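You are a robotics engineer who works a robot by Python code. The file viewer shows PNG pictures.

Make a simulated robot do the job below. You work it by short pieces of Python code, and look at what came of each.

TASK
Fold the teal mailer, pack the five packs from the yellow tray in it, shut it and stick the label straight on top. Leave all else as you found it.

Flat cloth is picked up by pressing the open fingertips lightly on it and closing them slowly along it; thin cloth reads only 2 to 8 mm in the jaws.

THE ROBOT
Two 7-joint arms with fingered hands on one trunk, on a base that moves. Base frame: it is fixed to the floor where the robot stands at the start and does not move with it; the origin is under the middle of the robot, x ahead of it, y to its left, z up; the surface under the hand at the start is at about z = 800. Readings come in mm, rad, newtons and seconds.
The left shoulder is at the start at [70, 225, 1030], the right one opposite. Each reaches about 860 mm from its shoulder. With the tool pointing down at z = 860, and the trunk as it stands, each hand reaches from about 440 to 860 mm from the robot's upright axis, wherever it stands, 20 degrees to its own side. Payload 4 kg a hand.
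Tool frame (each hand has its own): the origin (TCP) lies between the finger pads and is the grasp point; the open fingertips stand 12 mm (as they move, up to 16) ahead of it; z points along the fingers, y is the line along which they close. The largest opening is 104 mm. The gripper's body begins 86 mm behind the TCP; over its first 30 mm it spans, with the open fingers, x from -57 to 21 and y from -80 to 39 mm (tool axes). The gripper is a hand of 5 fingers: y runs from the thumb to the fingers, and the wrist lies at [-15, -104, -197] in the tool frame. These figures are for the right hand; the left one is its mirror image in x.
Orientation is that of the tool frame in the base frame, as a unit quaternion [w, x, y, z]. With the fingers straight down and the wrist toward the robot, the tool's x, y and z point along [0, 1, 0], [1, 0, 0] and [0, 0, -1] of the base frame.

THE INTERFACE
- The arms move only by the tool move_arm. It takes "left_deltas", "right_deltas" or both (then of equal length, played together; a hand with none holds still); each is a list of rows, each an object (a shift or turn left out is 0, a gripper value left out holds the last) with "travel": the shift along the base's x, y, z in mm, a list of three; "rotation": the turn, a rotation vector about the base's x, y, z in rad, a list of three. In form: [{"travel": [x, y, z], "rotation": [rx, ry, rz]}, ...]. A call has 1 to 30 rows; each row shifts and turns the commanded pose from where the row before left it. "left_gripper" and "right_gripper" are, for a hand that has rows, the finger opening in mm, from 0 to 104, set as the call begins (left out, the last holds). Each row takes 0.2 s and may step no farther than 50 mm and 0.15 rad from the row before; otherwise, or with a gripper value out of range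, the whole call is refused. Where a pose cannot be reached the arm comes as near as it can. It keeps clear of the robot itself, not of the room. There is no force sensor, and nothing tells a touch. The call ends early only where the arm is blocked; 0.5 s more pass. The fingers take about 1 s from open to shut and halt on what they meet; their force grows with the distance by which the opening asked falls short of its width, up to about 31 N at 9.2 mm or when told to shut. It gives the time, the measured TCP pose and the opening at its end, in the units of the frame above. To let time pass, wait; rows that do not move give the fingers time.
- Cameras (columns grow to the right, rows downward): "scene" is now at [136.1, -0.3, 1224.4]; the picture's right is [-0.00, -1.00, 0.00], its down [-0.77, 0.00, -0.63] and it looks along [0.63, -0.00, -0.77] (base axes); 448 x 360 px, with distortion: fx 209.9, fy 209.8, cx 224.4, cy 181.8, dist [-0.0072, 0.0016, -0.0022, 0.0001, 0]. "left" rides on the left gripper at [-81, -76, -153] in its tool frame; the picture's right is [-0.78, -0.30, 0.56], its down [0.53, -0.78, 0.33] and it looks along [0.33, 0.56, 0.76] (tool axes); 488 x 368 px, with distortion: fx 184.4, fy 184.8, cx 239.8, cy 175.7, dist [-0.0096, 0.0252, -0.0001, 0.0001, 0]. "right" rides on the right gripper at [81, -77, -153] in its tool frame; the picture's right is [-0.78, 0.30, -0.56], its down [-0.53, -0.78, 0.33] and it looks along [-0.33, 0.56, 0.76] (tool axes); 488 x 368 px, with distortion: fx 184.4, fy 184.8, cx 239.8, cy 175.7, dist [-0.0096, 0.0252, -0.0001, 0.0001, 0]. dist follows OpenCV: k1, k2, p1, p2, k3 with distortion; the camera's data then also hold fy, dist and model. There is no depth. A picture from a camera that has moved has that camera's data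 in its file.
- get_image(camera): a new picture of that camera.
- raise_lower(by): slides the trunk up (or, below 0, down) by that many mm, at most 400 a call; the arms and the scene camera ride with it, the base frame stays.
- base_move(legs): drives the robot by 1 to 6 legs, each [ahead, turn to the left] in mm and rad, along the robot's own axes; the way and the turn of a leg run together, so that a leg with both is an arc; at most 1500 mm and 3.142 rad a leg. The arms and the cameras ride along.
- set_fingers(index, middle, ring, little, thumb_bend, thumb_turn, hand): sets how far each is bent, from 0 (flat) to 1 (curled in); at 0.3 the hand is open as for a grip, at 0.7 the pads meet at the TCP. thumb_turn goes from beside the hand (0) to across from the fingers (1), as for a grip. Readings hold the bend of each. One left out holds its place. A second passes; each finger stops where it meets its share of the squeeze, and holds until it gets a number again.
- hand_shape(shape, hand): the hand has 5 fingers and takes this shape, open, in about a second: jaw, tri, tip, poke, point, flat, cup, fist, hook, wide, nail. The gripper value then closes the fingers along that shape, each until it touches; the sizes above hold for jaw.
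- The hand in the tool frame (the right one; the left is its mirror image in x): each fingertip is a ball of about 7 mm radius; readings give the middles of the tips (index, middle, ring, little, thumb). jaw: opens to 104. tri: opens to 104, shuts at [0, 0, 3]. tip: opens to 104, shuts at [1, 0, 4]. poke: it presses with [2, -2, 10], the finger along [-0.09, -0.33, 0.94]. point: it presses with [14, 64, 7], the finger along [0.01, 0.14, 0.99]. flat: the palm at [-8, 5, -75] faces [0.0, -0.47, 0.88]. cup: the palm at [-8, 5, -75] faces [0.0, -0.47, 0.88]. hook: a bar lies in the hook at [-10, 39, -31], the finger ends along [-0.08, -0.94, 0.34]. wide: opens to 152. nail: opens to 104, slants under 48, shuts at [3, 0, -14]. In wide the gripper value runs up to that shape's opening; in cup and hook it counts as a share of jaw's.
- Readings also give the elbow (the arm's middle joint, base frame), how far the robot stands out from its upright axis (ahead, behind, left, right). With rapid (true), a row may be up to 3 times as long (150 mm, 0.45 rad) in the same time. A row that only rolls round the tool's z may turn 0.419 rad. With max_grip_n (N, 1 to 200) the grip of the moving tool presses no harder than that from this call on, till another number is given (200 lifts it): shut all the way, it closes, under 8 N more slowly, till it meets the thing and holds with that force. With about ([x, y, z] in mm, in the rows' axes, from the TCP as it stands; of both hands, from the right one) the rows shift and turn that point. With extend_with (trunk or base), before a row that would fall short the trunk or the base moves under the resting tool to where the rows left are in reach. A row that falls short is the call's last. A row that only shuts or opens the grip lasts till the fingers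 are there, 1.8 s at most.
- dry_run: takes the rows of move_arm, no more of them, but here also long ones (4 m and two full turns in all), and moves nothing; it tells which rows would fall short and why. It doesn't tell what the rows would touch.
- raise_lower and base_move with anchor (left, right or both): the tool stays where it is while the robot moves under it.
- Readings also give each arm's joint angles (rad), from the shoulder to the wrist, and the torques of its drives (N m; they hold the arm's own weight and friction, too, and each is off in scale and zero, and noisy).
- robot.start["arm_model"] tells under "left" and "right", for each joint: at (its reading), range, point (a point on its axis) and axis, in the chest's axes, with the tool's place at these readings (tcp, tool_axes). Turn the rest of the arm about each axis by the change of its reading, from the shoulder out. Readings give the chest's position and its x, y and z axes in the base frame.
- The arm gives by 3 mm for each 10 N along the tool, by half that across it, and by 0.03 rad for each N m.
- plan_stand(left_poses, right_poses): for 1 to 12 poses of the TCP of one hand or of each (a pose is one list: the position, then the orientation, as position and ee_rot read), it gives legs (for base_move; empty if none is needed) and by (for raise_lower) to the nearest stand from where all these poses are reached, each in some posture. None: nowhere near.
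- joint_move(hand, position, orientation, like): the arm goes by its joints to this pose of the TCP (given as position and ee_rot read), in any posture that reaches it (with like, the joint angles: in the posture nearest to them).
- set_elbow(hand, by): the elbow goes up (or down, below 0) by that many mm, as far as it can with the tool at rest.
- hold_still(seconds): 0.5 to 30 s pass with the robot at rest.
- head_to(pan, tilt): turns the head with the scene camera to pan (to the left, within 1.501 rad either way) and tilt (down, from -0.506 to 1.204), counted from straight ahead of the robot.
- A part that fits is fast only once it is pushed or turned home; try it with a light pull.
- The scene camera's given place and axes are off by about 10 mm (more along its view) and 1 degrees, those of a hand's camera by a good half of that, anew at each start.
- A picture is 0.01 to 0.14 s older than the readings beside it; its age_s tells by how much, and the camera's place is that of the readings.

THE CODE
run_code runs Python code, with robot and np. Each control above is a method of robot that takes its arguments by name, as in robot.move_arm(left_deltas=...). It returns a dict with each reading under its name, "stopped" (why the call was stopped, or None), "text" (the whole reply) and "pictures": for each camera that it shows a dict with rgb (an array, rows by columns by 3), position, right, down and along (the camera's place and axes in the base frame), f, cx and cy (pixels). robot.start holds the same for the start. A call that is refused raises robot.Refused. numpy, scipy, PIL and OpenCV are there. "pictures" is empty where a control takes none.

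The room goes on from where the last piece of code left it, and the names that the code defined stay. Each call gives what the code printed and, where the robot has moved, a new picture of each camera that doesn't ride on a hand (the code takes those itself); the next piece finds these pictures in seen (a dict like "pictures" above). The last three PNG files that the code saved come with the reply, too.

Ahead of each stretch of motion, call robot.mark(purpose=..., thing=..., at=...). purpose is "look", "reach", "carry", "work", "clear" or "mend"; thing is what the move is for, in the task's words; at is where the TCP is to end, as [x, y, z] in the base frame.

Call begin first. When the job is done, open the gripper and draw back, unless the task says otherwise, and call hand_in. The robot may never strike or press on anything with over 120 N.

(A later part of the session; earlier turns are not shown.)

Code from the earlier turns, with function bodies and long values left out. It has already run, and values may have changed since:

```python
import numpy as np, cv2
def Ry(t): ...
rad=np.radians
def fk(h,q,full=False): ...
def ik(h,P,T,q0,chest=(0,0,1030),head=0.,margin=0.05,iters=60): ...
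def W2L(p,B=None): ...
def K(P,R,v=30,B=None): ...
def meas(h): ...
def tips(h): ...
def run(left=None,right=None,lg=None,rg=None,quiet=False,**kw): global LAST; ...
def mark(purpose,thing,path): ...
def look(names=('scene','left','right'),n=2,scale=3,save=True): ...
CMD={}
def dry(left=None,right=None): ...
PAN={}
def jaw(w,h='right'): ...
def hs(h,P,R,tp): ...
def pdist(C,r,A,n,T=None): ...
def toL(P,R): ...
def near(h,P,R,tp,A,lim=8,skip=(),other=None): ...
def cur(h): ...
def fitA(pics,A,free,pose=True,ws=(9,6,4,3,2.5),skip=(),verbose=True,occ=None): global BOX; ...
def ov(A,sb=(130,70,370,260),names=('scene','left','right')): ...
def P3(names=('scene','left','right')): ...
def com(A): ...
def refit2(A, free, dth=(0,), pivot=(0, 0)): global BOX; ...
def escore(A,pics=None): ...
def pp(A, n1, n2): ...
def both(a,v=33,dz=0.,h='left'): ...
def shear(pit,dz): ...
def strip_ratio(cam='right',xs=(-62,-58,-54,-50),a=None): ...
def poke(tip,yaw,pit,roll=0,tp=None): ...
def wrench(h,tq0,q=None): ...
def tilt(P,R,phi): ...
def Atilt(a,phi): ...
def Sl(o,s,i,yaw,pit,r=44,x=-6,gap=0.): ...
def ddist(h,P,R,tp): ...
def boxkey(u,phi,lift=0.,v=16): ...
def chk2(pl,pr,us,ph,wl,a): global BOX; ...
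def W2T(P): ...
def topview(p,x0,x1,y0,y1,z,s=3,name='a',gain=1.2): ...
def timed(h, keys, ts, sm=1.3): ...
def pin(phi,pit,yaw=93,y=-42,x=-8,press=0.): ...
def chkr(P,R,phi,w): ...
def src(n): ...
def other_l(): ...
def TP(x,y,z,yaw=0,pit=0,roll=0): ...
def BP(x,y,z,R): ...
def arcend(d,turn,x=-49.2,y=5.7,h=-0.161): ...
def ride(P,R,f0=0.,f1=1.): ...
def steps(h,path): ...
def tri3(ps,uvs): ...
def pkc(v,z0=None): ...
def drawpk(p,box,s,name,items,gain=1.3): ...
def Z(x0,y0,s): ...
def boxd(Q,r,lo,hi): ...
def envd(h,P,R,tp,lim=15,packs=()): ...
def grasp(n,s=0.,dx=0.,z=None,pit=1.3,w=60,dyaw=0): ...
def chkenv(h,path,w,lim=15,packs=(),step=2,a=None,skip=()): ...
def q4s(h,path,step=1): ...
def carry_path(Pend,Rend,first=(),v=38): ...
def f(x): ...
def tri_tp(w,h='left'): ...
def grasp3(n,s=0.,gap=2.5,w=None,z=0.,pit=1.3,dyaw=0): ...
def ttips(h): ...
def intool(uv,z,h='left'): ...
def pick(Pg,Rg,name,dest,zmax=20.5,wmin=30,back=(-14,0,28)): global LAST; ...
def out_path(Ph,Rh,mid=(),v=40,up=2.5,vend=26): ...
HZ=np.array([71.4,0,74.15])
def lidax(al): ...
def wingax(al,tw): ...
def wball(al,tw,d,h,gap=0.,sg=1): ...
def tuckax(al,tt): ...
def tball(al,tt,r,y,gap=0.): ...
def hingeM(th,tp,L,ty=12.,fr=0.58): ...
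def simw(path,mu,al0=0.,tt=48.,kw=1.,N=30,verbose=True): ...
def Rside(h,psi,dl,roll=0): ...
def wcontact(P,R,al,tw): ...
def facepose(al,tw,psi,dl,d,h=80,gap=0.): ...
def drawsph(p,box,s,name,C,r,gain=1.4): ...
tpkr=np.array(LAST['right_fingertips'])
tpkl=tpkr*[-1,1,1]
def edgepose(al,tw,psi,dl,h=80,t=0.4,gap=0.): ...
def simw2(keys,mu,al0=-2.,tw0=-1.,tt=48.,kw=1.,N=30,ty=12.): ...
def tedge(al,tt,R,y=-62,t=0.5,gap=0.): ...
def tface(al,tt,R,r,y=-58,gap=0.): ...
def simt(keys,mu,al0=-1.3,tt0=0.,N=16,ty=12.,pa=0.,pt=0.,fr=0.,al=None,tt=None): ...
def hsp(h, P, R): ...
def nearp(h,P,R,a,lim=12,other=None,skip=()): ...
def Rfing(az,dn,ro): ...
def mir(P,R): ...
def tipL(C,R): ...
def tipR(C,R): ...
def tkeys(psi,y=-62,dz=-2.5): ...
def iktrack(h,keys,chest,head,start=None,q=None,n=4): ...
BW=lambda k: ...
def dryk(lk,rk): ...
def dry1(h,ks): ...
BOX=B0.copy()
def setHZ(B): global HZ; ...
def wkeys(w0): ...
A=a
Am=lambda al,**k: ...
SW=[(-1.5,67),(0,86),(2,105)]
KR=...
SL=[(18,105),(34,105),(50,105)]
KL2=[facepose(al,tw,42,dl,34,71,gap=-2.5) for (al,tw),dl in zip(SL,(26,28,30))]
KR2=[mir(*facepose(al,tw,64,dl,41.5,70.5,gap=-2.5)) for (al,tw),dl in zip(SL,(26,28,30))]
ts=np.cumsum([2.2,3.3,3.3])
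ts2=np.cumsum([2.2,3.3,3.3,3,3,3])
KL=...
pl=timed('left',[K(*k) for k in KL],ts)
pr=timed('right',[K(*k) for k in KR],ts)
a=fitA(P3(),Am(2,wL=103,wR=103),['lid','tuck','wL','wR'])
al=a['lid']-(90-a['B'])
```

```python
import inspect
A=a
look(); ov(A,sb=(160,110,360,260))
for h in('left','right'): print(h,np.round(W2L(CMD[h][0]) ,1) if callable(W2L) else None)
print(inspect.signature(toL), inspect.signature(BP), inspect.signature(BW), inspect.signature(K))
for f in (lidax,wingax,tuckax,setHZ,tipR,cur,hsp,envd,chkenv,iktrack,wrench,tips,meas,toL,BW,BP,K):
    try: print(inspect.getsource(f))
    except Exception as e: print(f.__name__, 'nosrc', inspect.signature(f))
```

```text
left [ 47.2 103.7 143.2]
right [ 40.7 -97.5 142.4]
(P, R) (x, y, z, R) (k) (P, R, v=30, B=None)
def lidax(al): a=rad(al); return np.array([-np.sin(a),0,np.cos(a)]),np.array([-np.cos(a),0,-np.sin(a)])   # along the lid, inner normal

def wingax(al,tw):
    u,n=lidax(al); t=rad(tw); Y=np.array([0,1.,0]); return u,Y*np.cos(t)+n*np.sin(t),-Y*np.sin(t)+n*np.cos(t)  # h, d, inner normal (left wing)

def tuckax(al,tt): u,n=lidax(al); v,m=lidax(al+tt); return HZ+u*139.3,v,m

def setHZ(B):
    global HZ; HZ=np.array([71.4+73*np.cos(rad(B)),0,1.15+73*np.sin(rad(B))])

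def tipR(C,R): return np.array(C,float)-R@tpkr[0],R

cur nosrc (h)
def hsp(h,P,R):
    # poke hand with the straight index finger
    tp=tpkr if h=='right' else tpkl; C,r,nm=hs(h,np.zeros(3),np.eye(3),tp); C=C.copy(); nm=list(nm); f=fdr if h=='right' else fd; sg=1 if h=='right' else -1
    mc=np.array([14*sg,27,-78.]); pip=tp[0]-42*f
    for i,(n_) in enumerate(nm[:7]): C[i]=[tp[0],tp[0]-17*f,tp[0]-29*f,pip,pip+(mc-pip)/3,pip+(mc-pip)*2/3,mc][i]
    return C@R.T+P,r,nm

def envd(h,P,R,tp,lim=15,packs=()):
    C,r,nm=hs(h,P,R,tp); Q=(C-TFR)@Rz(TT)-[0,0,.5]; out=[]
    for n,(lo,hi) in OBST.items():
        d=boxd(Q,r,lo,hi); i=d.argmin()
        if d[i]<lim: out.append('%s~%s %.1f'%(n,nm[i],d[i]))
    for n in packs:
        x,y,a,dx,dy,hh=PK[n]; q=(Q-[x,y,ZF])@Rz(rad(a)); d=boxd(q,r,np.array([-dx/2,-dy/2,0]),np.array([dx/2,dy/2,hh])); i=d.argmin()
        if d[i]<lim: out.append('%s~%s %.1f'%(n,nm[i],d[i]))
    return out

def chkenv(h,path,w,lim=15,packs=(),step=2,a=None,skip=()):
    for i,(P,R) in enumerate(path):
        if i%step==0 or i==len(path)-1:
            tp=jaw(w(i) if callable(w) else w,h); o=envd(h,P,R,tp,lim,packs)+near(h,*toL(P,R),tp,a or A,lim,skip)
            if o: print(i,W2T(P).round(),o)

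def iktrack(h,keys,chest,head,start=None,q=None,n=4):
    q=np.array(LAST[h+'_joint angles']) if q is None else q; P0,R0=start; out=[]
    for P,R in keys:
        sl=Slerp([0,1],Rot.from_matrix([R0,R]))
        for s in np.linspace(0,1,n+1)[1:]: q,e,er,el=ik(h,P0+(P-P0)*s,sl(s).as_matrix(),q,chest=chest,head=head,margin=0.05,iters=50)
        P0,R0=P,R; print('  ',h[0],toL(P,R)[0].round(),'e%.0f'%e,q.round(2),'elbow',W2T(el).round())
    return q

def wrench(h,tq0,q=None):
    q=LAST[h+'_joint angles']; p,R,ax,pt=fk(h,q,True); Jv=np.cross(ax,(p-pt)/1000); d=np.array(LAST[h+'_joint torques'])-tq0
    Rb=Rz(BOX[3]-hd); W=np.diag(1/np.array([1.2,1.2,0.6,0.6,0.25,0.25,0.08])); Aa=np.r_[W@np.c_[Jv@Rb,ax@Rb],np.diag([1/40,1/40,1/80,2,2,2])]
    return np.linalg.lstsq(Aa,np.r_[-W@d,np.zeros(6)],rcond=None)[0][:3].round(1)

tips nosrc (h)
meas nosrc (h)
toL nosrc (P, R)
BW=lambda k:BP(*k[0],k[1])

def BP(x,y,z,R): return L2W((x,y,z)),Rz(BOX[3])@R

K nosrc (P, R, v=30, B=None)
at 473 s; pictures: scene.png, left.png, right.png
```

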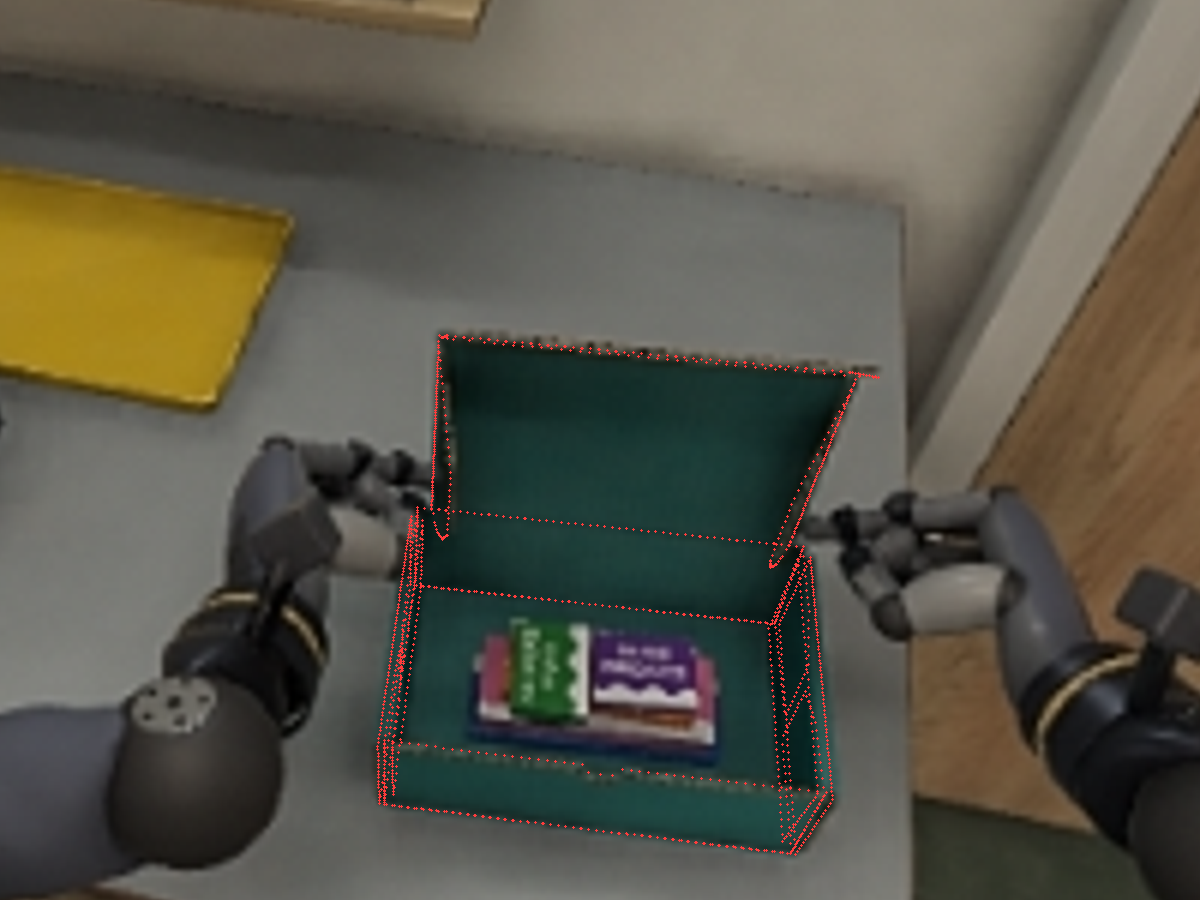

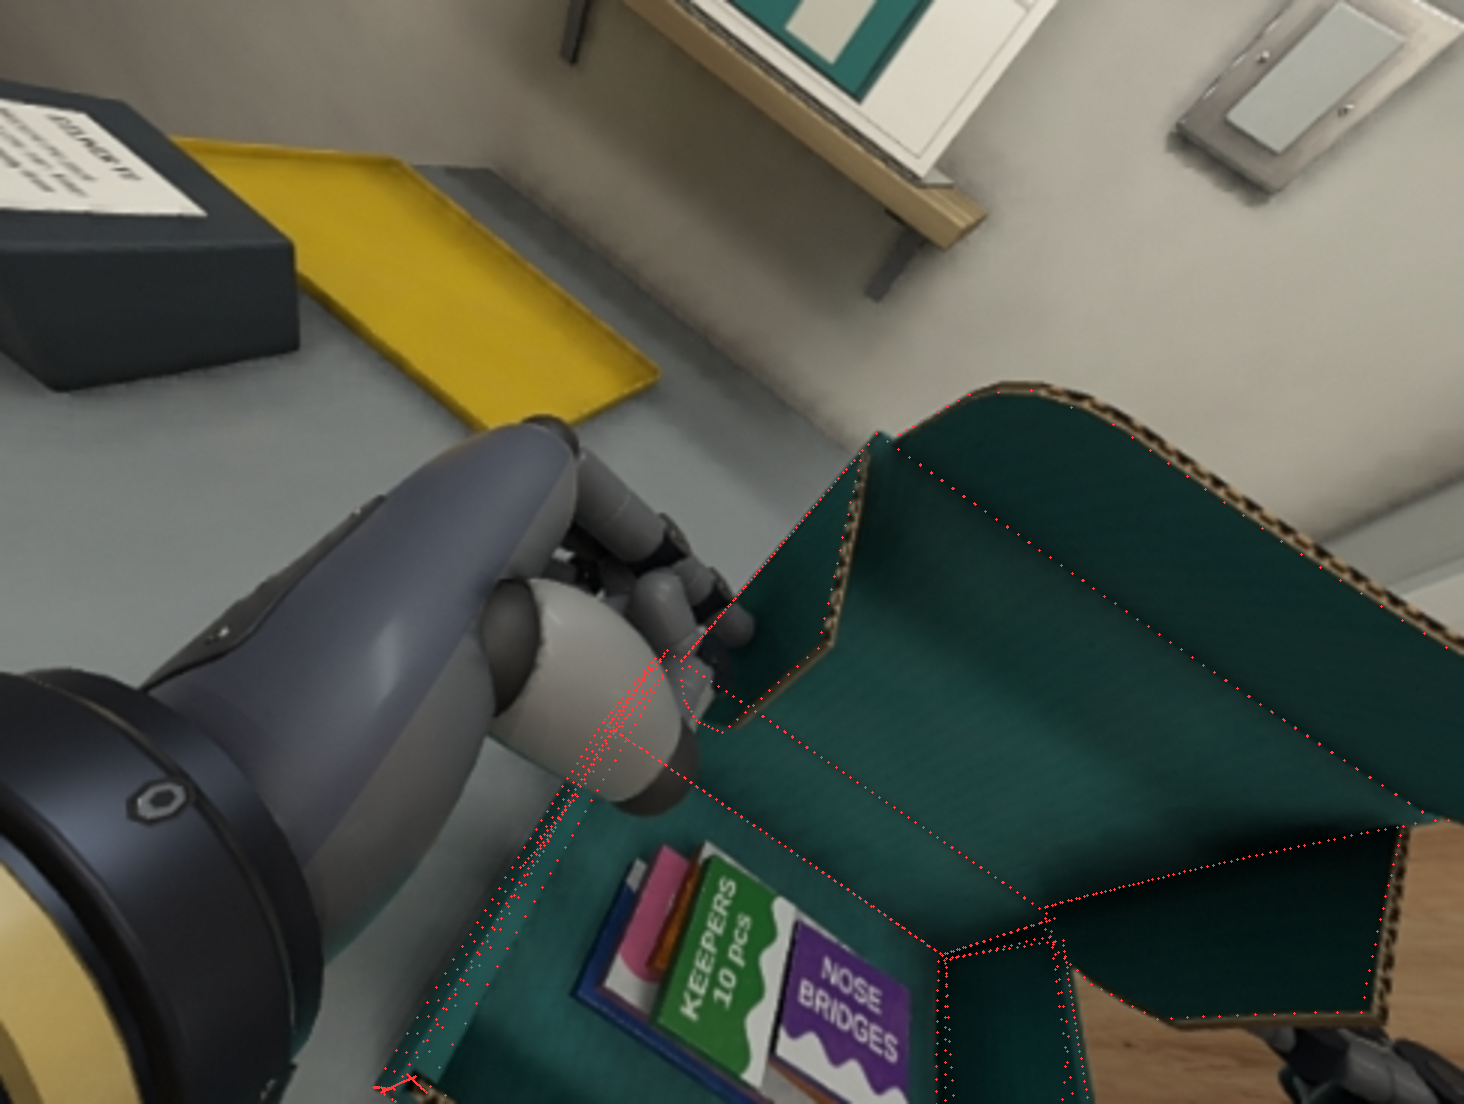

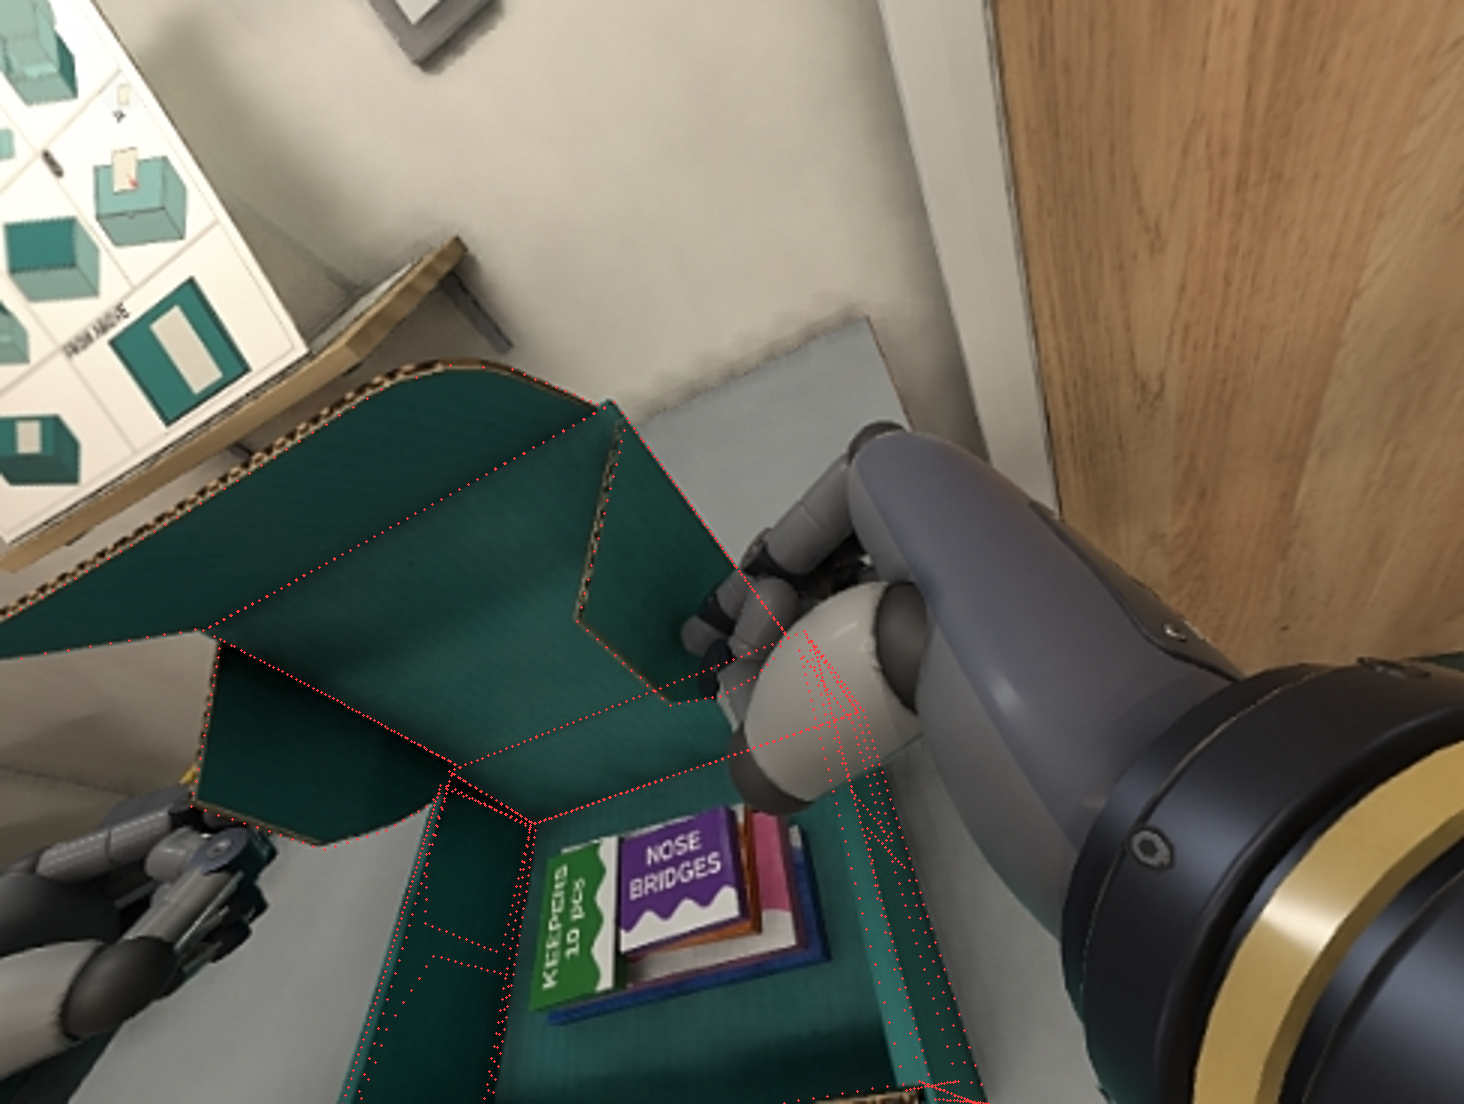

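```python
PL0,RL0=toL(*CMD['left']); PR0,RR0=toL(*CMD['right'])
CL0=PL0+RL0@tpkl[0]; CR0=PR0+RR0@tpkr[0]; al0=A['lid']-(90-A['B']); print(CL0,CR0,al0)
def swing(C,da): return HZ+Ry(rad(-da))@(C-HZ)
def keysA(als,dls,psl=48,psr=64):
    lk=[tipL(swing(CL0,al-al0),Rside('left',psl,dl)) for al,dl in zip(als,dls)]
    rk=[tipR(swing(CR0,al-al0),Rside('right',psr,dl)) for al,dl in zip(als,dls)]
    return lk,rk
als=[8,18,28,38,46,52]; lk,rk=keysA(als,[25,26,27,28,29,30])
for al,l,r in zip(als,lk,rk):
    am=Am(al); print(al,l[0].round(),r[0].round(),nearp('left',*l,am,10,hsp('right',*r)),nearp('right',*r,am,10))
dryk(lk,rk)
```

```text
[ 49.826 100.736 143.556] [ 42.397 -93.978 142.787] -2.6227157966773995
8 [ 35. 104. 137.] [ 29. -98. 135.] ['wL~tip0 -2'] ['wR~tip0 2']
18 [ 24. 104. 129.] [ 19. -98. 125.] ['wL~tip0 -2'] ['wR~tip0 2']
28 [ 16. 104. 119.] [ 11. -98. 114.] ['wL~tip0 -2', 'wL~tmcp 10'] ['wR~tip0 2']
38 [  9. 104. 108.] [  4. -98. 102.] ['wL~tip0 -2', 'wL~tmcp 9'] ['wR~tip0 2']
46 [  5. 104.  98.] [  1. -98.  92.] ['wL~tip0 -2', 'wL~tmcp 8'] ['wR~tip0 2']
52 [  2. 104.  91.] [ -0. -98.  84.] ['wL~tip0 -2', 'wL~tmcp 7', 'sL~tip0 9', 'iL~tip0 9'] ['wR~tip0 2', 'oR~dip0 10', 'sR~tip0 7', 'iR~tip0 7']
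every row is in reach
at 473 s; pictures: scene
```

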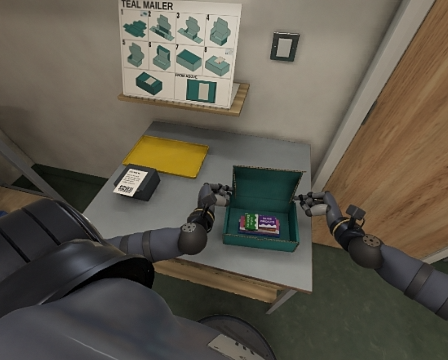

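```python
als=[8,18,28]; lk,rk=keysA(als,[25,26,27])
pl=timed('left',[BW(k) for k in lk],[2,4,6]); pr=timed('right',[BW(k) for k in rk],[2,4,6]); print(steps('left',pl),steps('right',pr))
mark('work','mailer lid',pl); run(pl,pr)
look(); a=fitA(P3(),Am(24),['x','y','yaw','lid','wL','wR','tuck','B']) if False else None
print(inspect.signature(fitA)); ov(Am(28),sb=(160,110,360,260))
```

```text
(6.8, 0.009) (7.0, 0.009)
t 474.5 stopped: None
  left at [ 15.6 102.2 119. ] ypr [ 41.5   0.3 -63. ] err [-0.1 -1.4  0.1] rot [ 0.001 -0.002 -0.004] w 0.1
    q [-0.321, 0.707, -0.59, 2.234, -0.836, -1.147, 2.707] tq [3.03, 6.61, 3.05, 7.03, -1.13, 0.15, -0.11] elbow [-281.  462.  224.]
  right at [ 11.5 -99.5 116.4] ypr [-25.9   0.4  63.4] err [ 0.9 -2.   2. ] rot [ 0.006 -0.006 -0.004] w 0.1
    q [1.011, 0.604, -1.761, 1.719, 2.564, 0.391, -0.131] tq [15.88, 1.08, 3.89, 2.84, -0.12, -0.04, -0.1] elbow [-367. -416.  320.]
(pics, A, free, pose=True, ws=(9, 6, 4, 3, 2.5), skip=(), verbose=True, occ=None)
at 475 s; pictures: scene, scene.png, left.png, right.png
```

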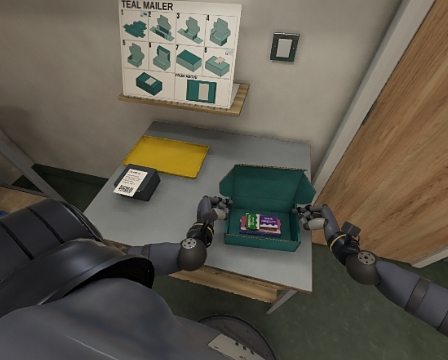

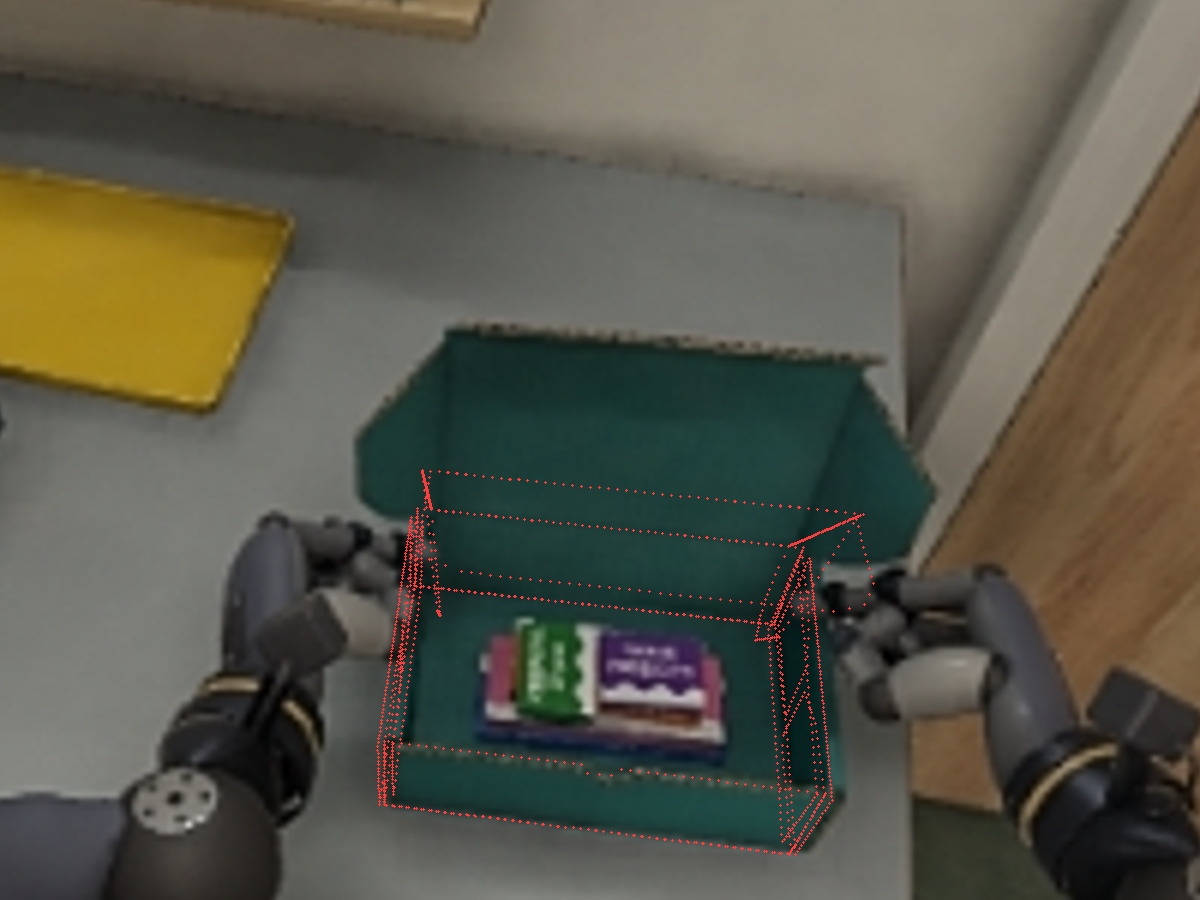

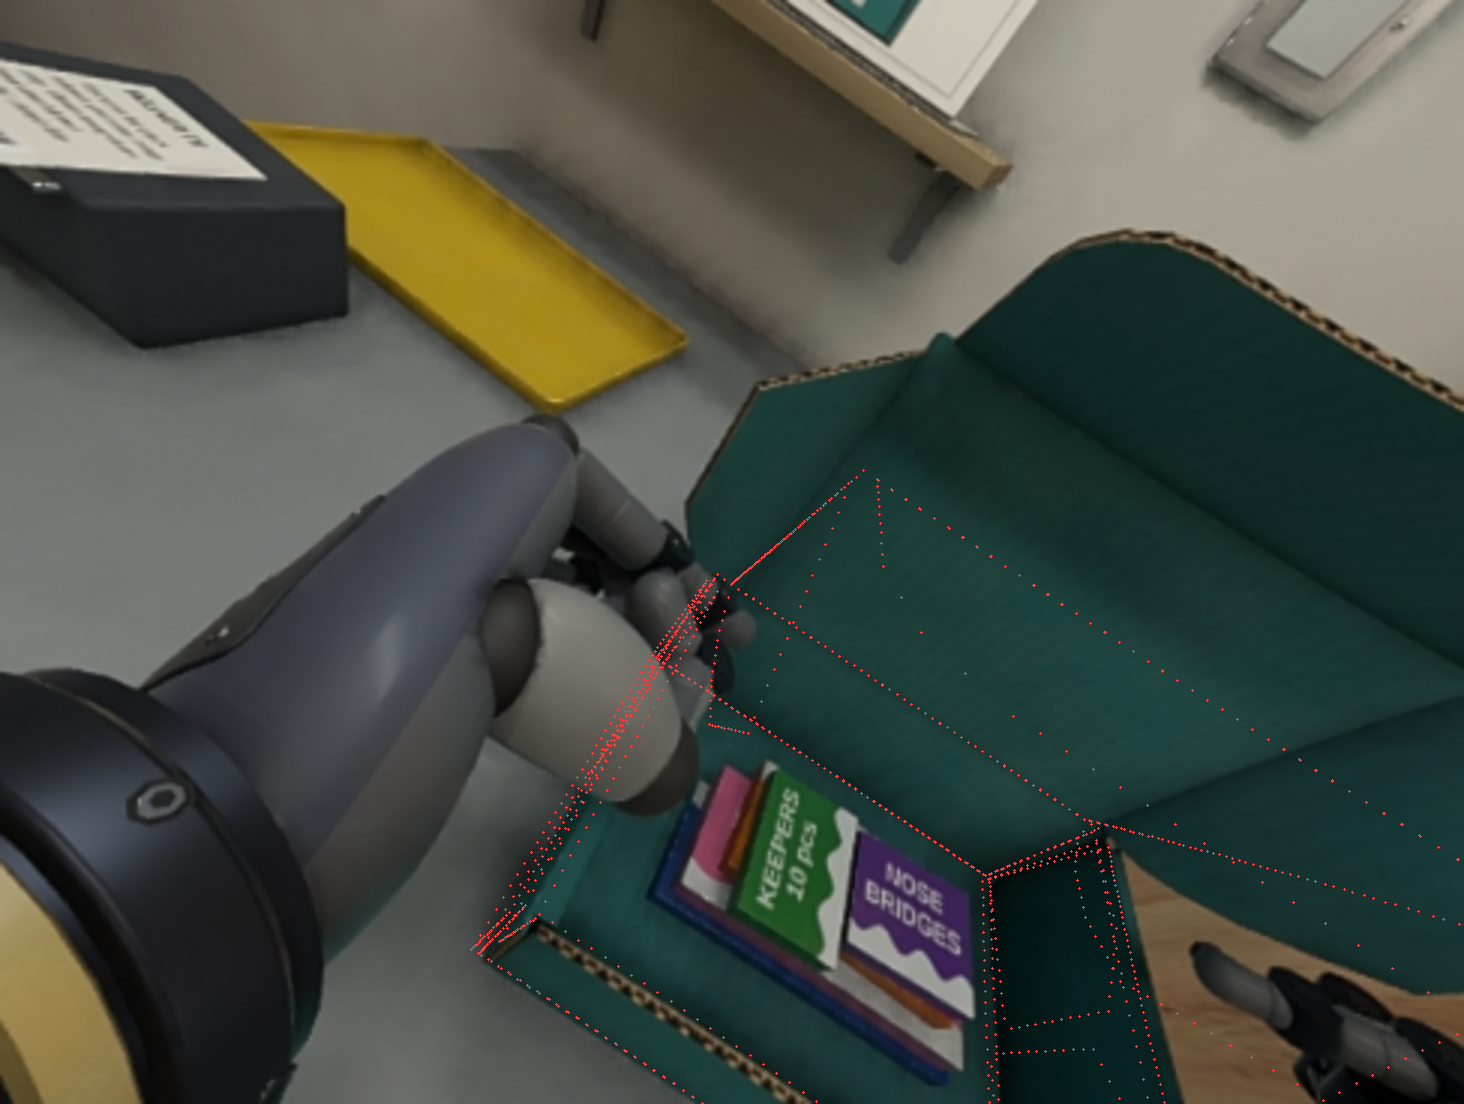

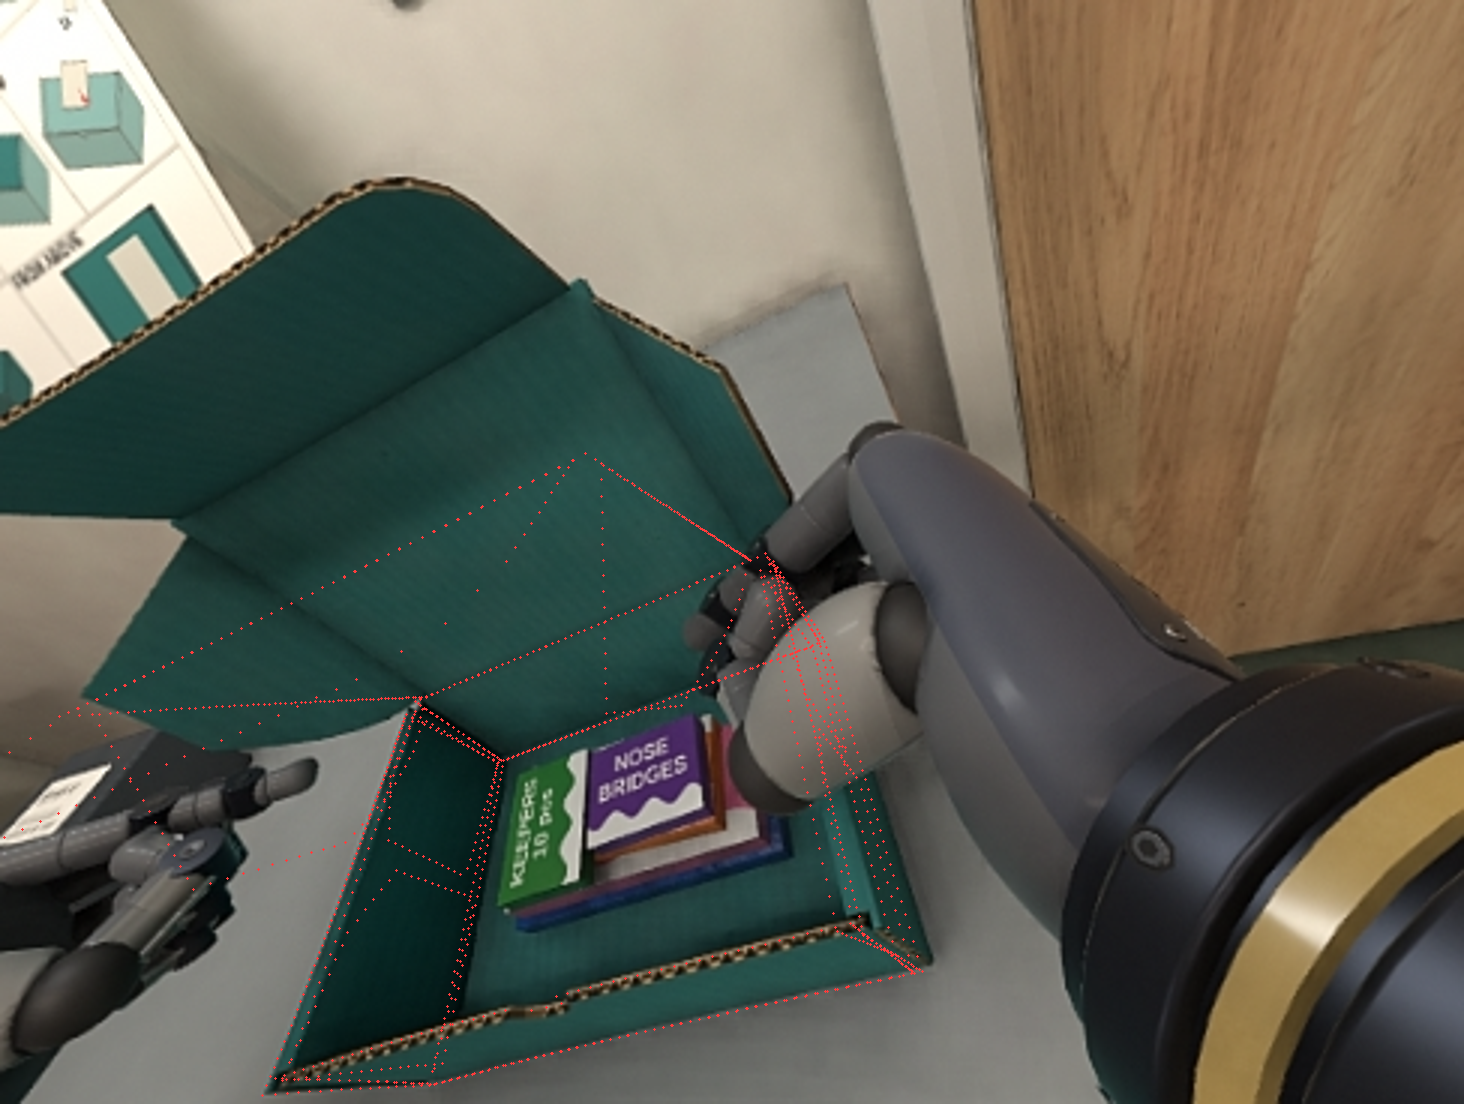

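```python
a=fitA(P3(),dict(A,wL=52,wR=58),['lid','wL','wR','tuck','B'])
print(a,BOX); ov(a,sb=(160,110,360,260))
print({k:np.round(PAN[k],0) if not isinstance(PAN[k],(dict,tuple)) else PAN[k] for k in ('wR','tuck','lid')})
print(tpkl,tpkr); print(jaw(35,'right')); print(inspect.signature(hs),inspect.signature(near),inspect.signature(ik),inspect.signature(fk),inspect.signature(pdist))
C,r,nm=hs('right',np.zeros(3),np.eye(3),jaw(35,'right'))
for c,r_,n in zip(C,r,nm): print(n,c.round(),round(r_,1),end='; ')
```

```text
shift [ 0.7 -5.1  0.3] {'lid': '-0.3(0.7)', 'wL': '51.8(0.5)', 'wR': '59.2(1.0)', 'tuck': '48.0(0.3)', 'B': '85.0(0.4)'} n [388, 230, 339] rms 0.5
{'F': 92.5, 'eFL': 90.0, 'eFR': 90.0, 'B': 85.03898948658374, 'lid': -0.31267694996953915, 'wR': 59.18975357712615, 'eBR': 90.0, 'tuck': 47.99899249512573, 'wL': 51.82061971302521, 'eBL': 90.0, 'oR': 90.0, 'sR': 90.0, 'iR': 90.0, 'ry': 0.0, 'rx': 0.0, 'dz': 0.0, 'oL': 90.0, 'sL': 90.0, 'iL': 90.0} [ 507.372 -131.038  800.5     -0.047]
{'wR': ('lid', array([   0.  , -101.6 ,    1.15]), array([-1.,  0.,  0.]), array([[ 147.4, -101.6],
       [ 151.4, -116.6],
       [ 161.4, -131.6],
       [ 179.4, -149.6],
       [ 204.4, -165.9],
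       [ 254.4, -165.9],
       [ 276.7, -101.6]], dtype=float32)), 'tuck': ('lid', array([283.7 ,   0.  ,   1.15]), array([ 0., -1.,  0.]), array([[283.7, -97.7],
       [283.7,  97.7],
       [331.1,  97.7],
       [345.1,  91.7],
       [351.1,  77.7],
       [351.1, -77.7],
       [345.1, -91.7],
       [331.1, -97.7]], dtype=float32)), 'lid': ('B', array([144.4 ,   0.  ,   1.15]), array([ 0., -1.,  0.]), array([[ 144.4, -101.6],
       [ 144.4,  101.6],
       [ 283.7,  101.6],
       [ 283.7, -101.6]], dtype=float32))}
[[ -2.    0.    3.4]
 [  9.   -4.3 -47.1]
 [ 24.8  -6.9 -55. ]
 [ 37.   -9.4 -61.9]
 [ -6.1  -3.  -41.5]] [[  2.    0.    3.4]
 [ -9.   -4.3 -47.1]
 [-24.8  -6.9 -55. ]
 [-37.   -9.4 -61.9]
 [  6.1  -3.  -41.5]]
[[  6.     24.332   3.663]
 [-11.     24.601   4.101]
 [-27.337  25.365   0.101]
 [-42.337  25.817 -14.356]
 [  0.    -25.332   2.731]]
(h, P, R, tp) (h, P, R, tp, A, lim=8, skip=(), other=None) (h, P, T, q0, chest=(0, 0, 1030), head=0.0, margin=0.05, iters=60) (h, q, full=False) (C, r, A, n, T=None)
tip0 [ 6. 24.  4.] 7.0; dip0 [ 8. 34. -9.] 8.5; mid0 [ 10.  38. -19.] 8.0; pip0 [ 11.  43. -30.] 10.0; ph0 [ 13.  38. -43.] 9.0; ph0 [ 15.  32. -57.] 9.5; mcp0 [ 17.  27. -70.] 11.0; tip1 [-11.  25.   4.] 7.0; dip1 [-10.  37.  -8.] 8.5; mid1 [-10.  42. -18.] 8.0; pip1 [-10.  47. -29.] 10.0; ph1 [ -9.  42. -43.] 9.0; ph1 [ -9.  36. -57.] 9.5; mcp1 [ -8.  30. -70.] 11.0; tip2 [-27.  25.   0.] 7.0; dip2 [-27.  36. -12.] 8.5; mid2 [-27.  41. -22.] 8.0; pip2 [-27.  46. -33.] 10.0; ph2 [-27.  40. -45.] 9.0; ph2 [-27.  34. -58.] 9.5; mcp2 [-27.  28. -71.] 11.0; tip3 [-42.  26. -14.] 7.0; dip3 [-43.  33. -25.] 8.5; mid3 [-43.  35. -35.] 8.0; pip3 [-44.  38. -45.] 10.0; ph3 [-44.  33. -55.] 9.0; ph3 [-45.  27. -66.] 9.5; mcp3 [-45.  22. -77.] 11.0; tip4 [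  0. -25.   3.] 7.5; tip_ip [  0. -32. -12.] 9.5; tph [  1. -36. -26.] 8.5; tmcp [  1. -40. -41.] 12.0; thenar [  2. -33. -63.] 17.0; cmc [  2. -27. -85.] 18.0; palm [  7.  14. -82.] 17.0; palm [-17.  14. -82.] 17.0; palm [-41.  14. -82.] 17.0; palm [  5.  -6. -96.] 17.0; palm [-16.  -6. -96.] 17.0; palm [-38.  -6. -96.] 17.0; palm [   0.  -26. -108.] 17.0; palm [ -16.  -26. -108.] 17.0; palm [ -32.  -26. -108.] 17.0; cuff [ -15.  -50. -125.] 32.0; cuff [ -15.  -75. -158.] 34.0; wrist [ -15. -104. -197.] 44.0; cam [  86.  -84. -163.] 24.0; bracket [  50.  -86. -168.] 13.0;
at 475 s; pictures: scene.png, left.png, right.png
```

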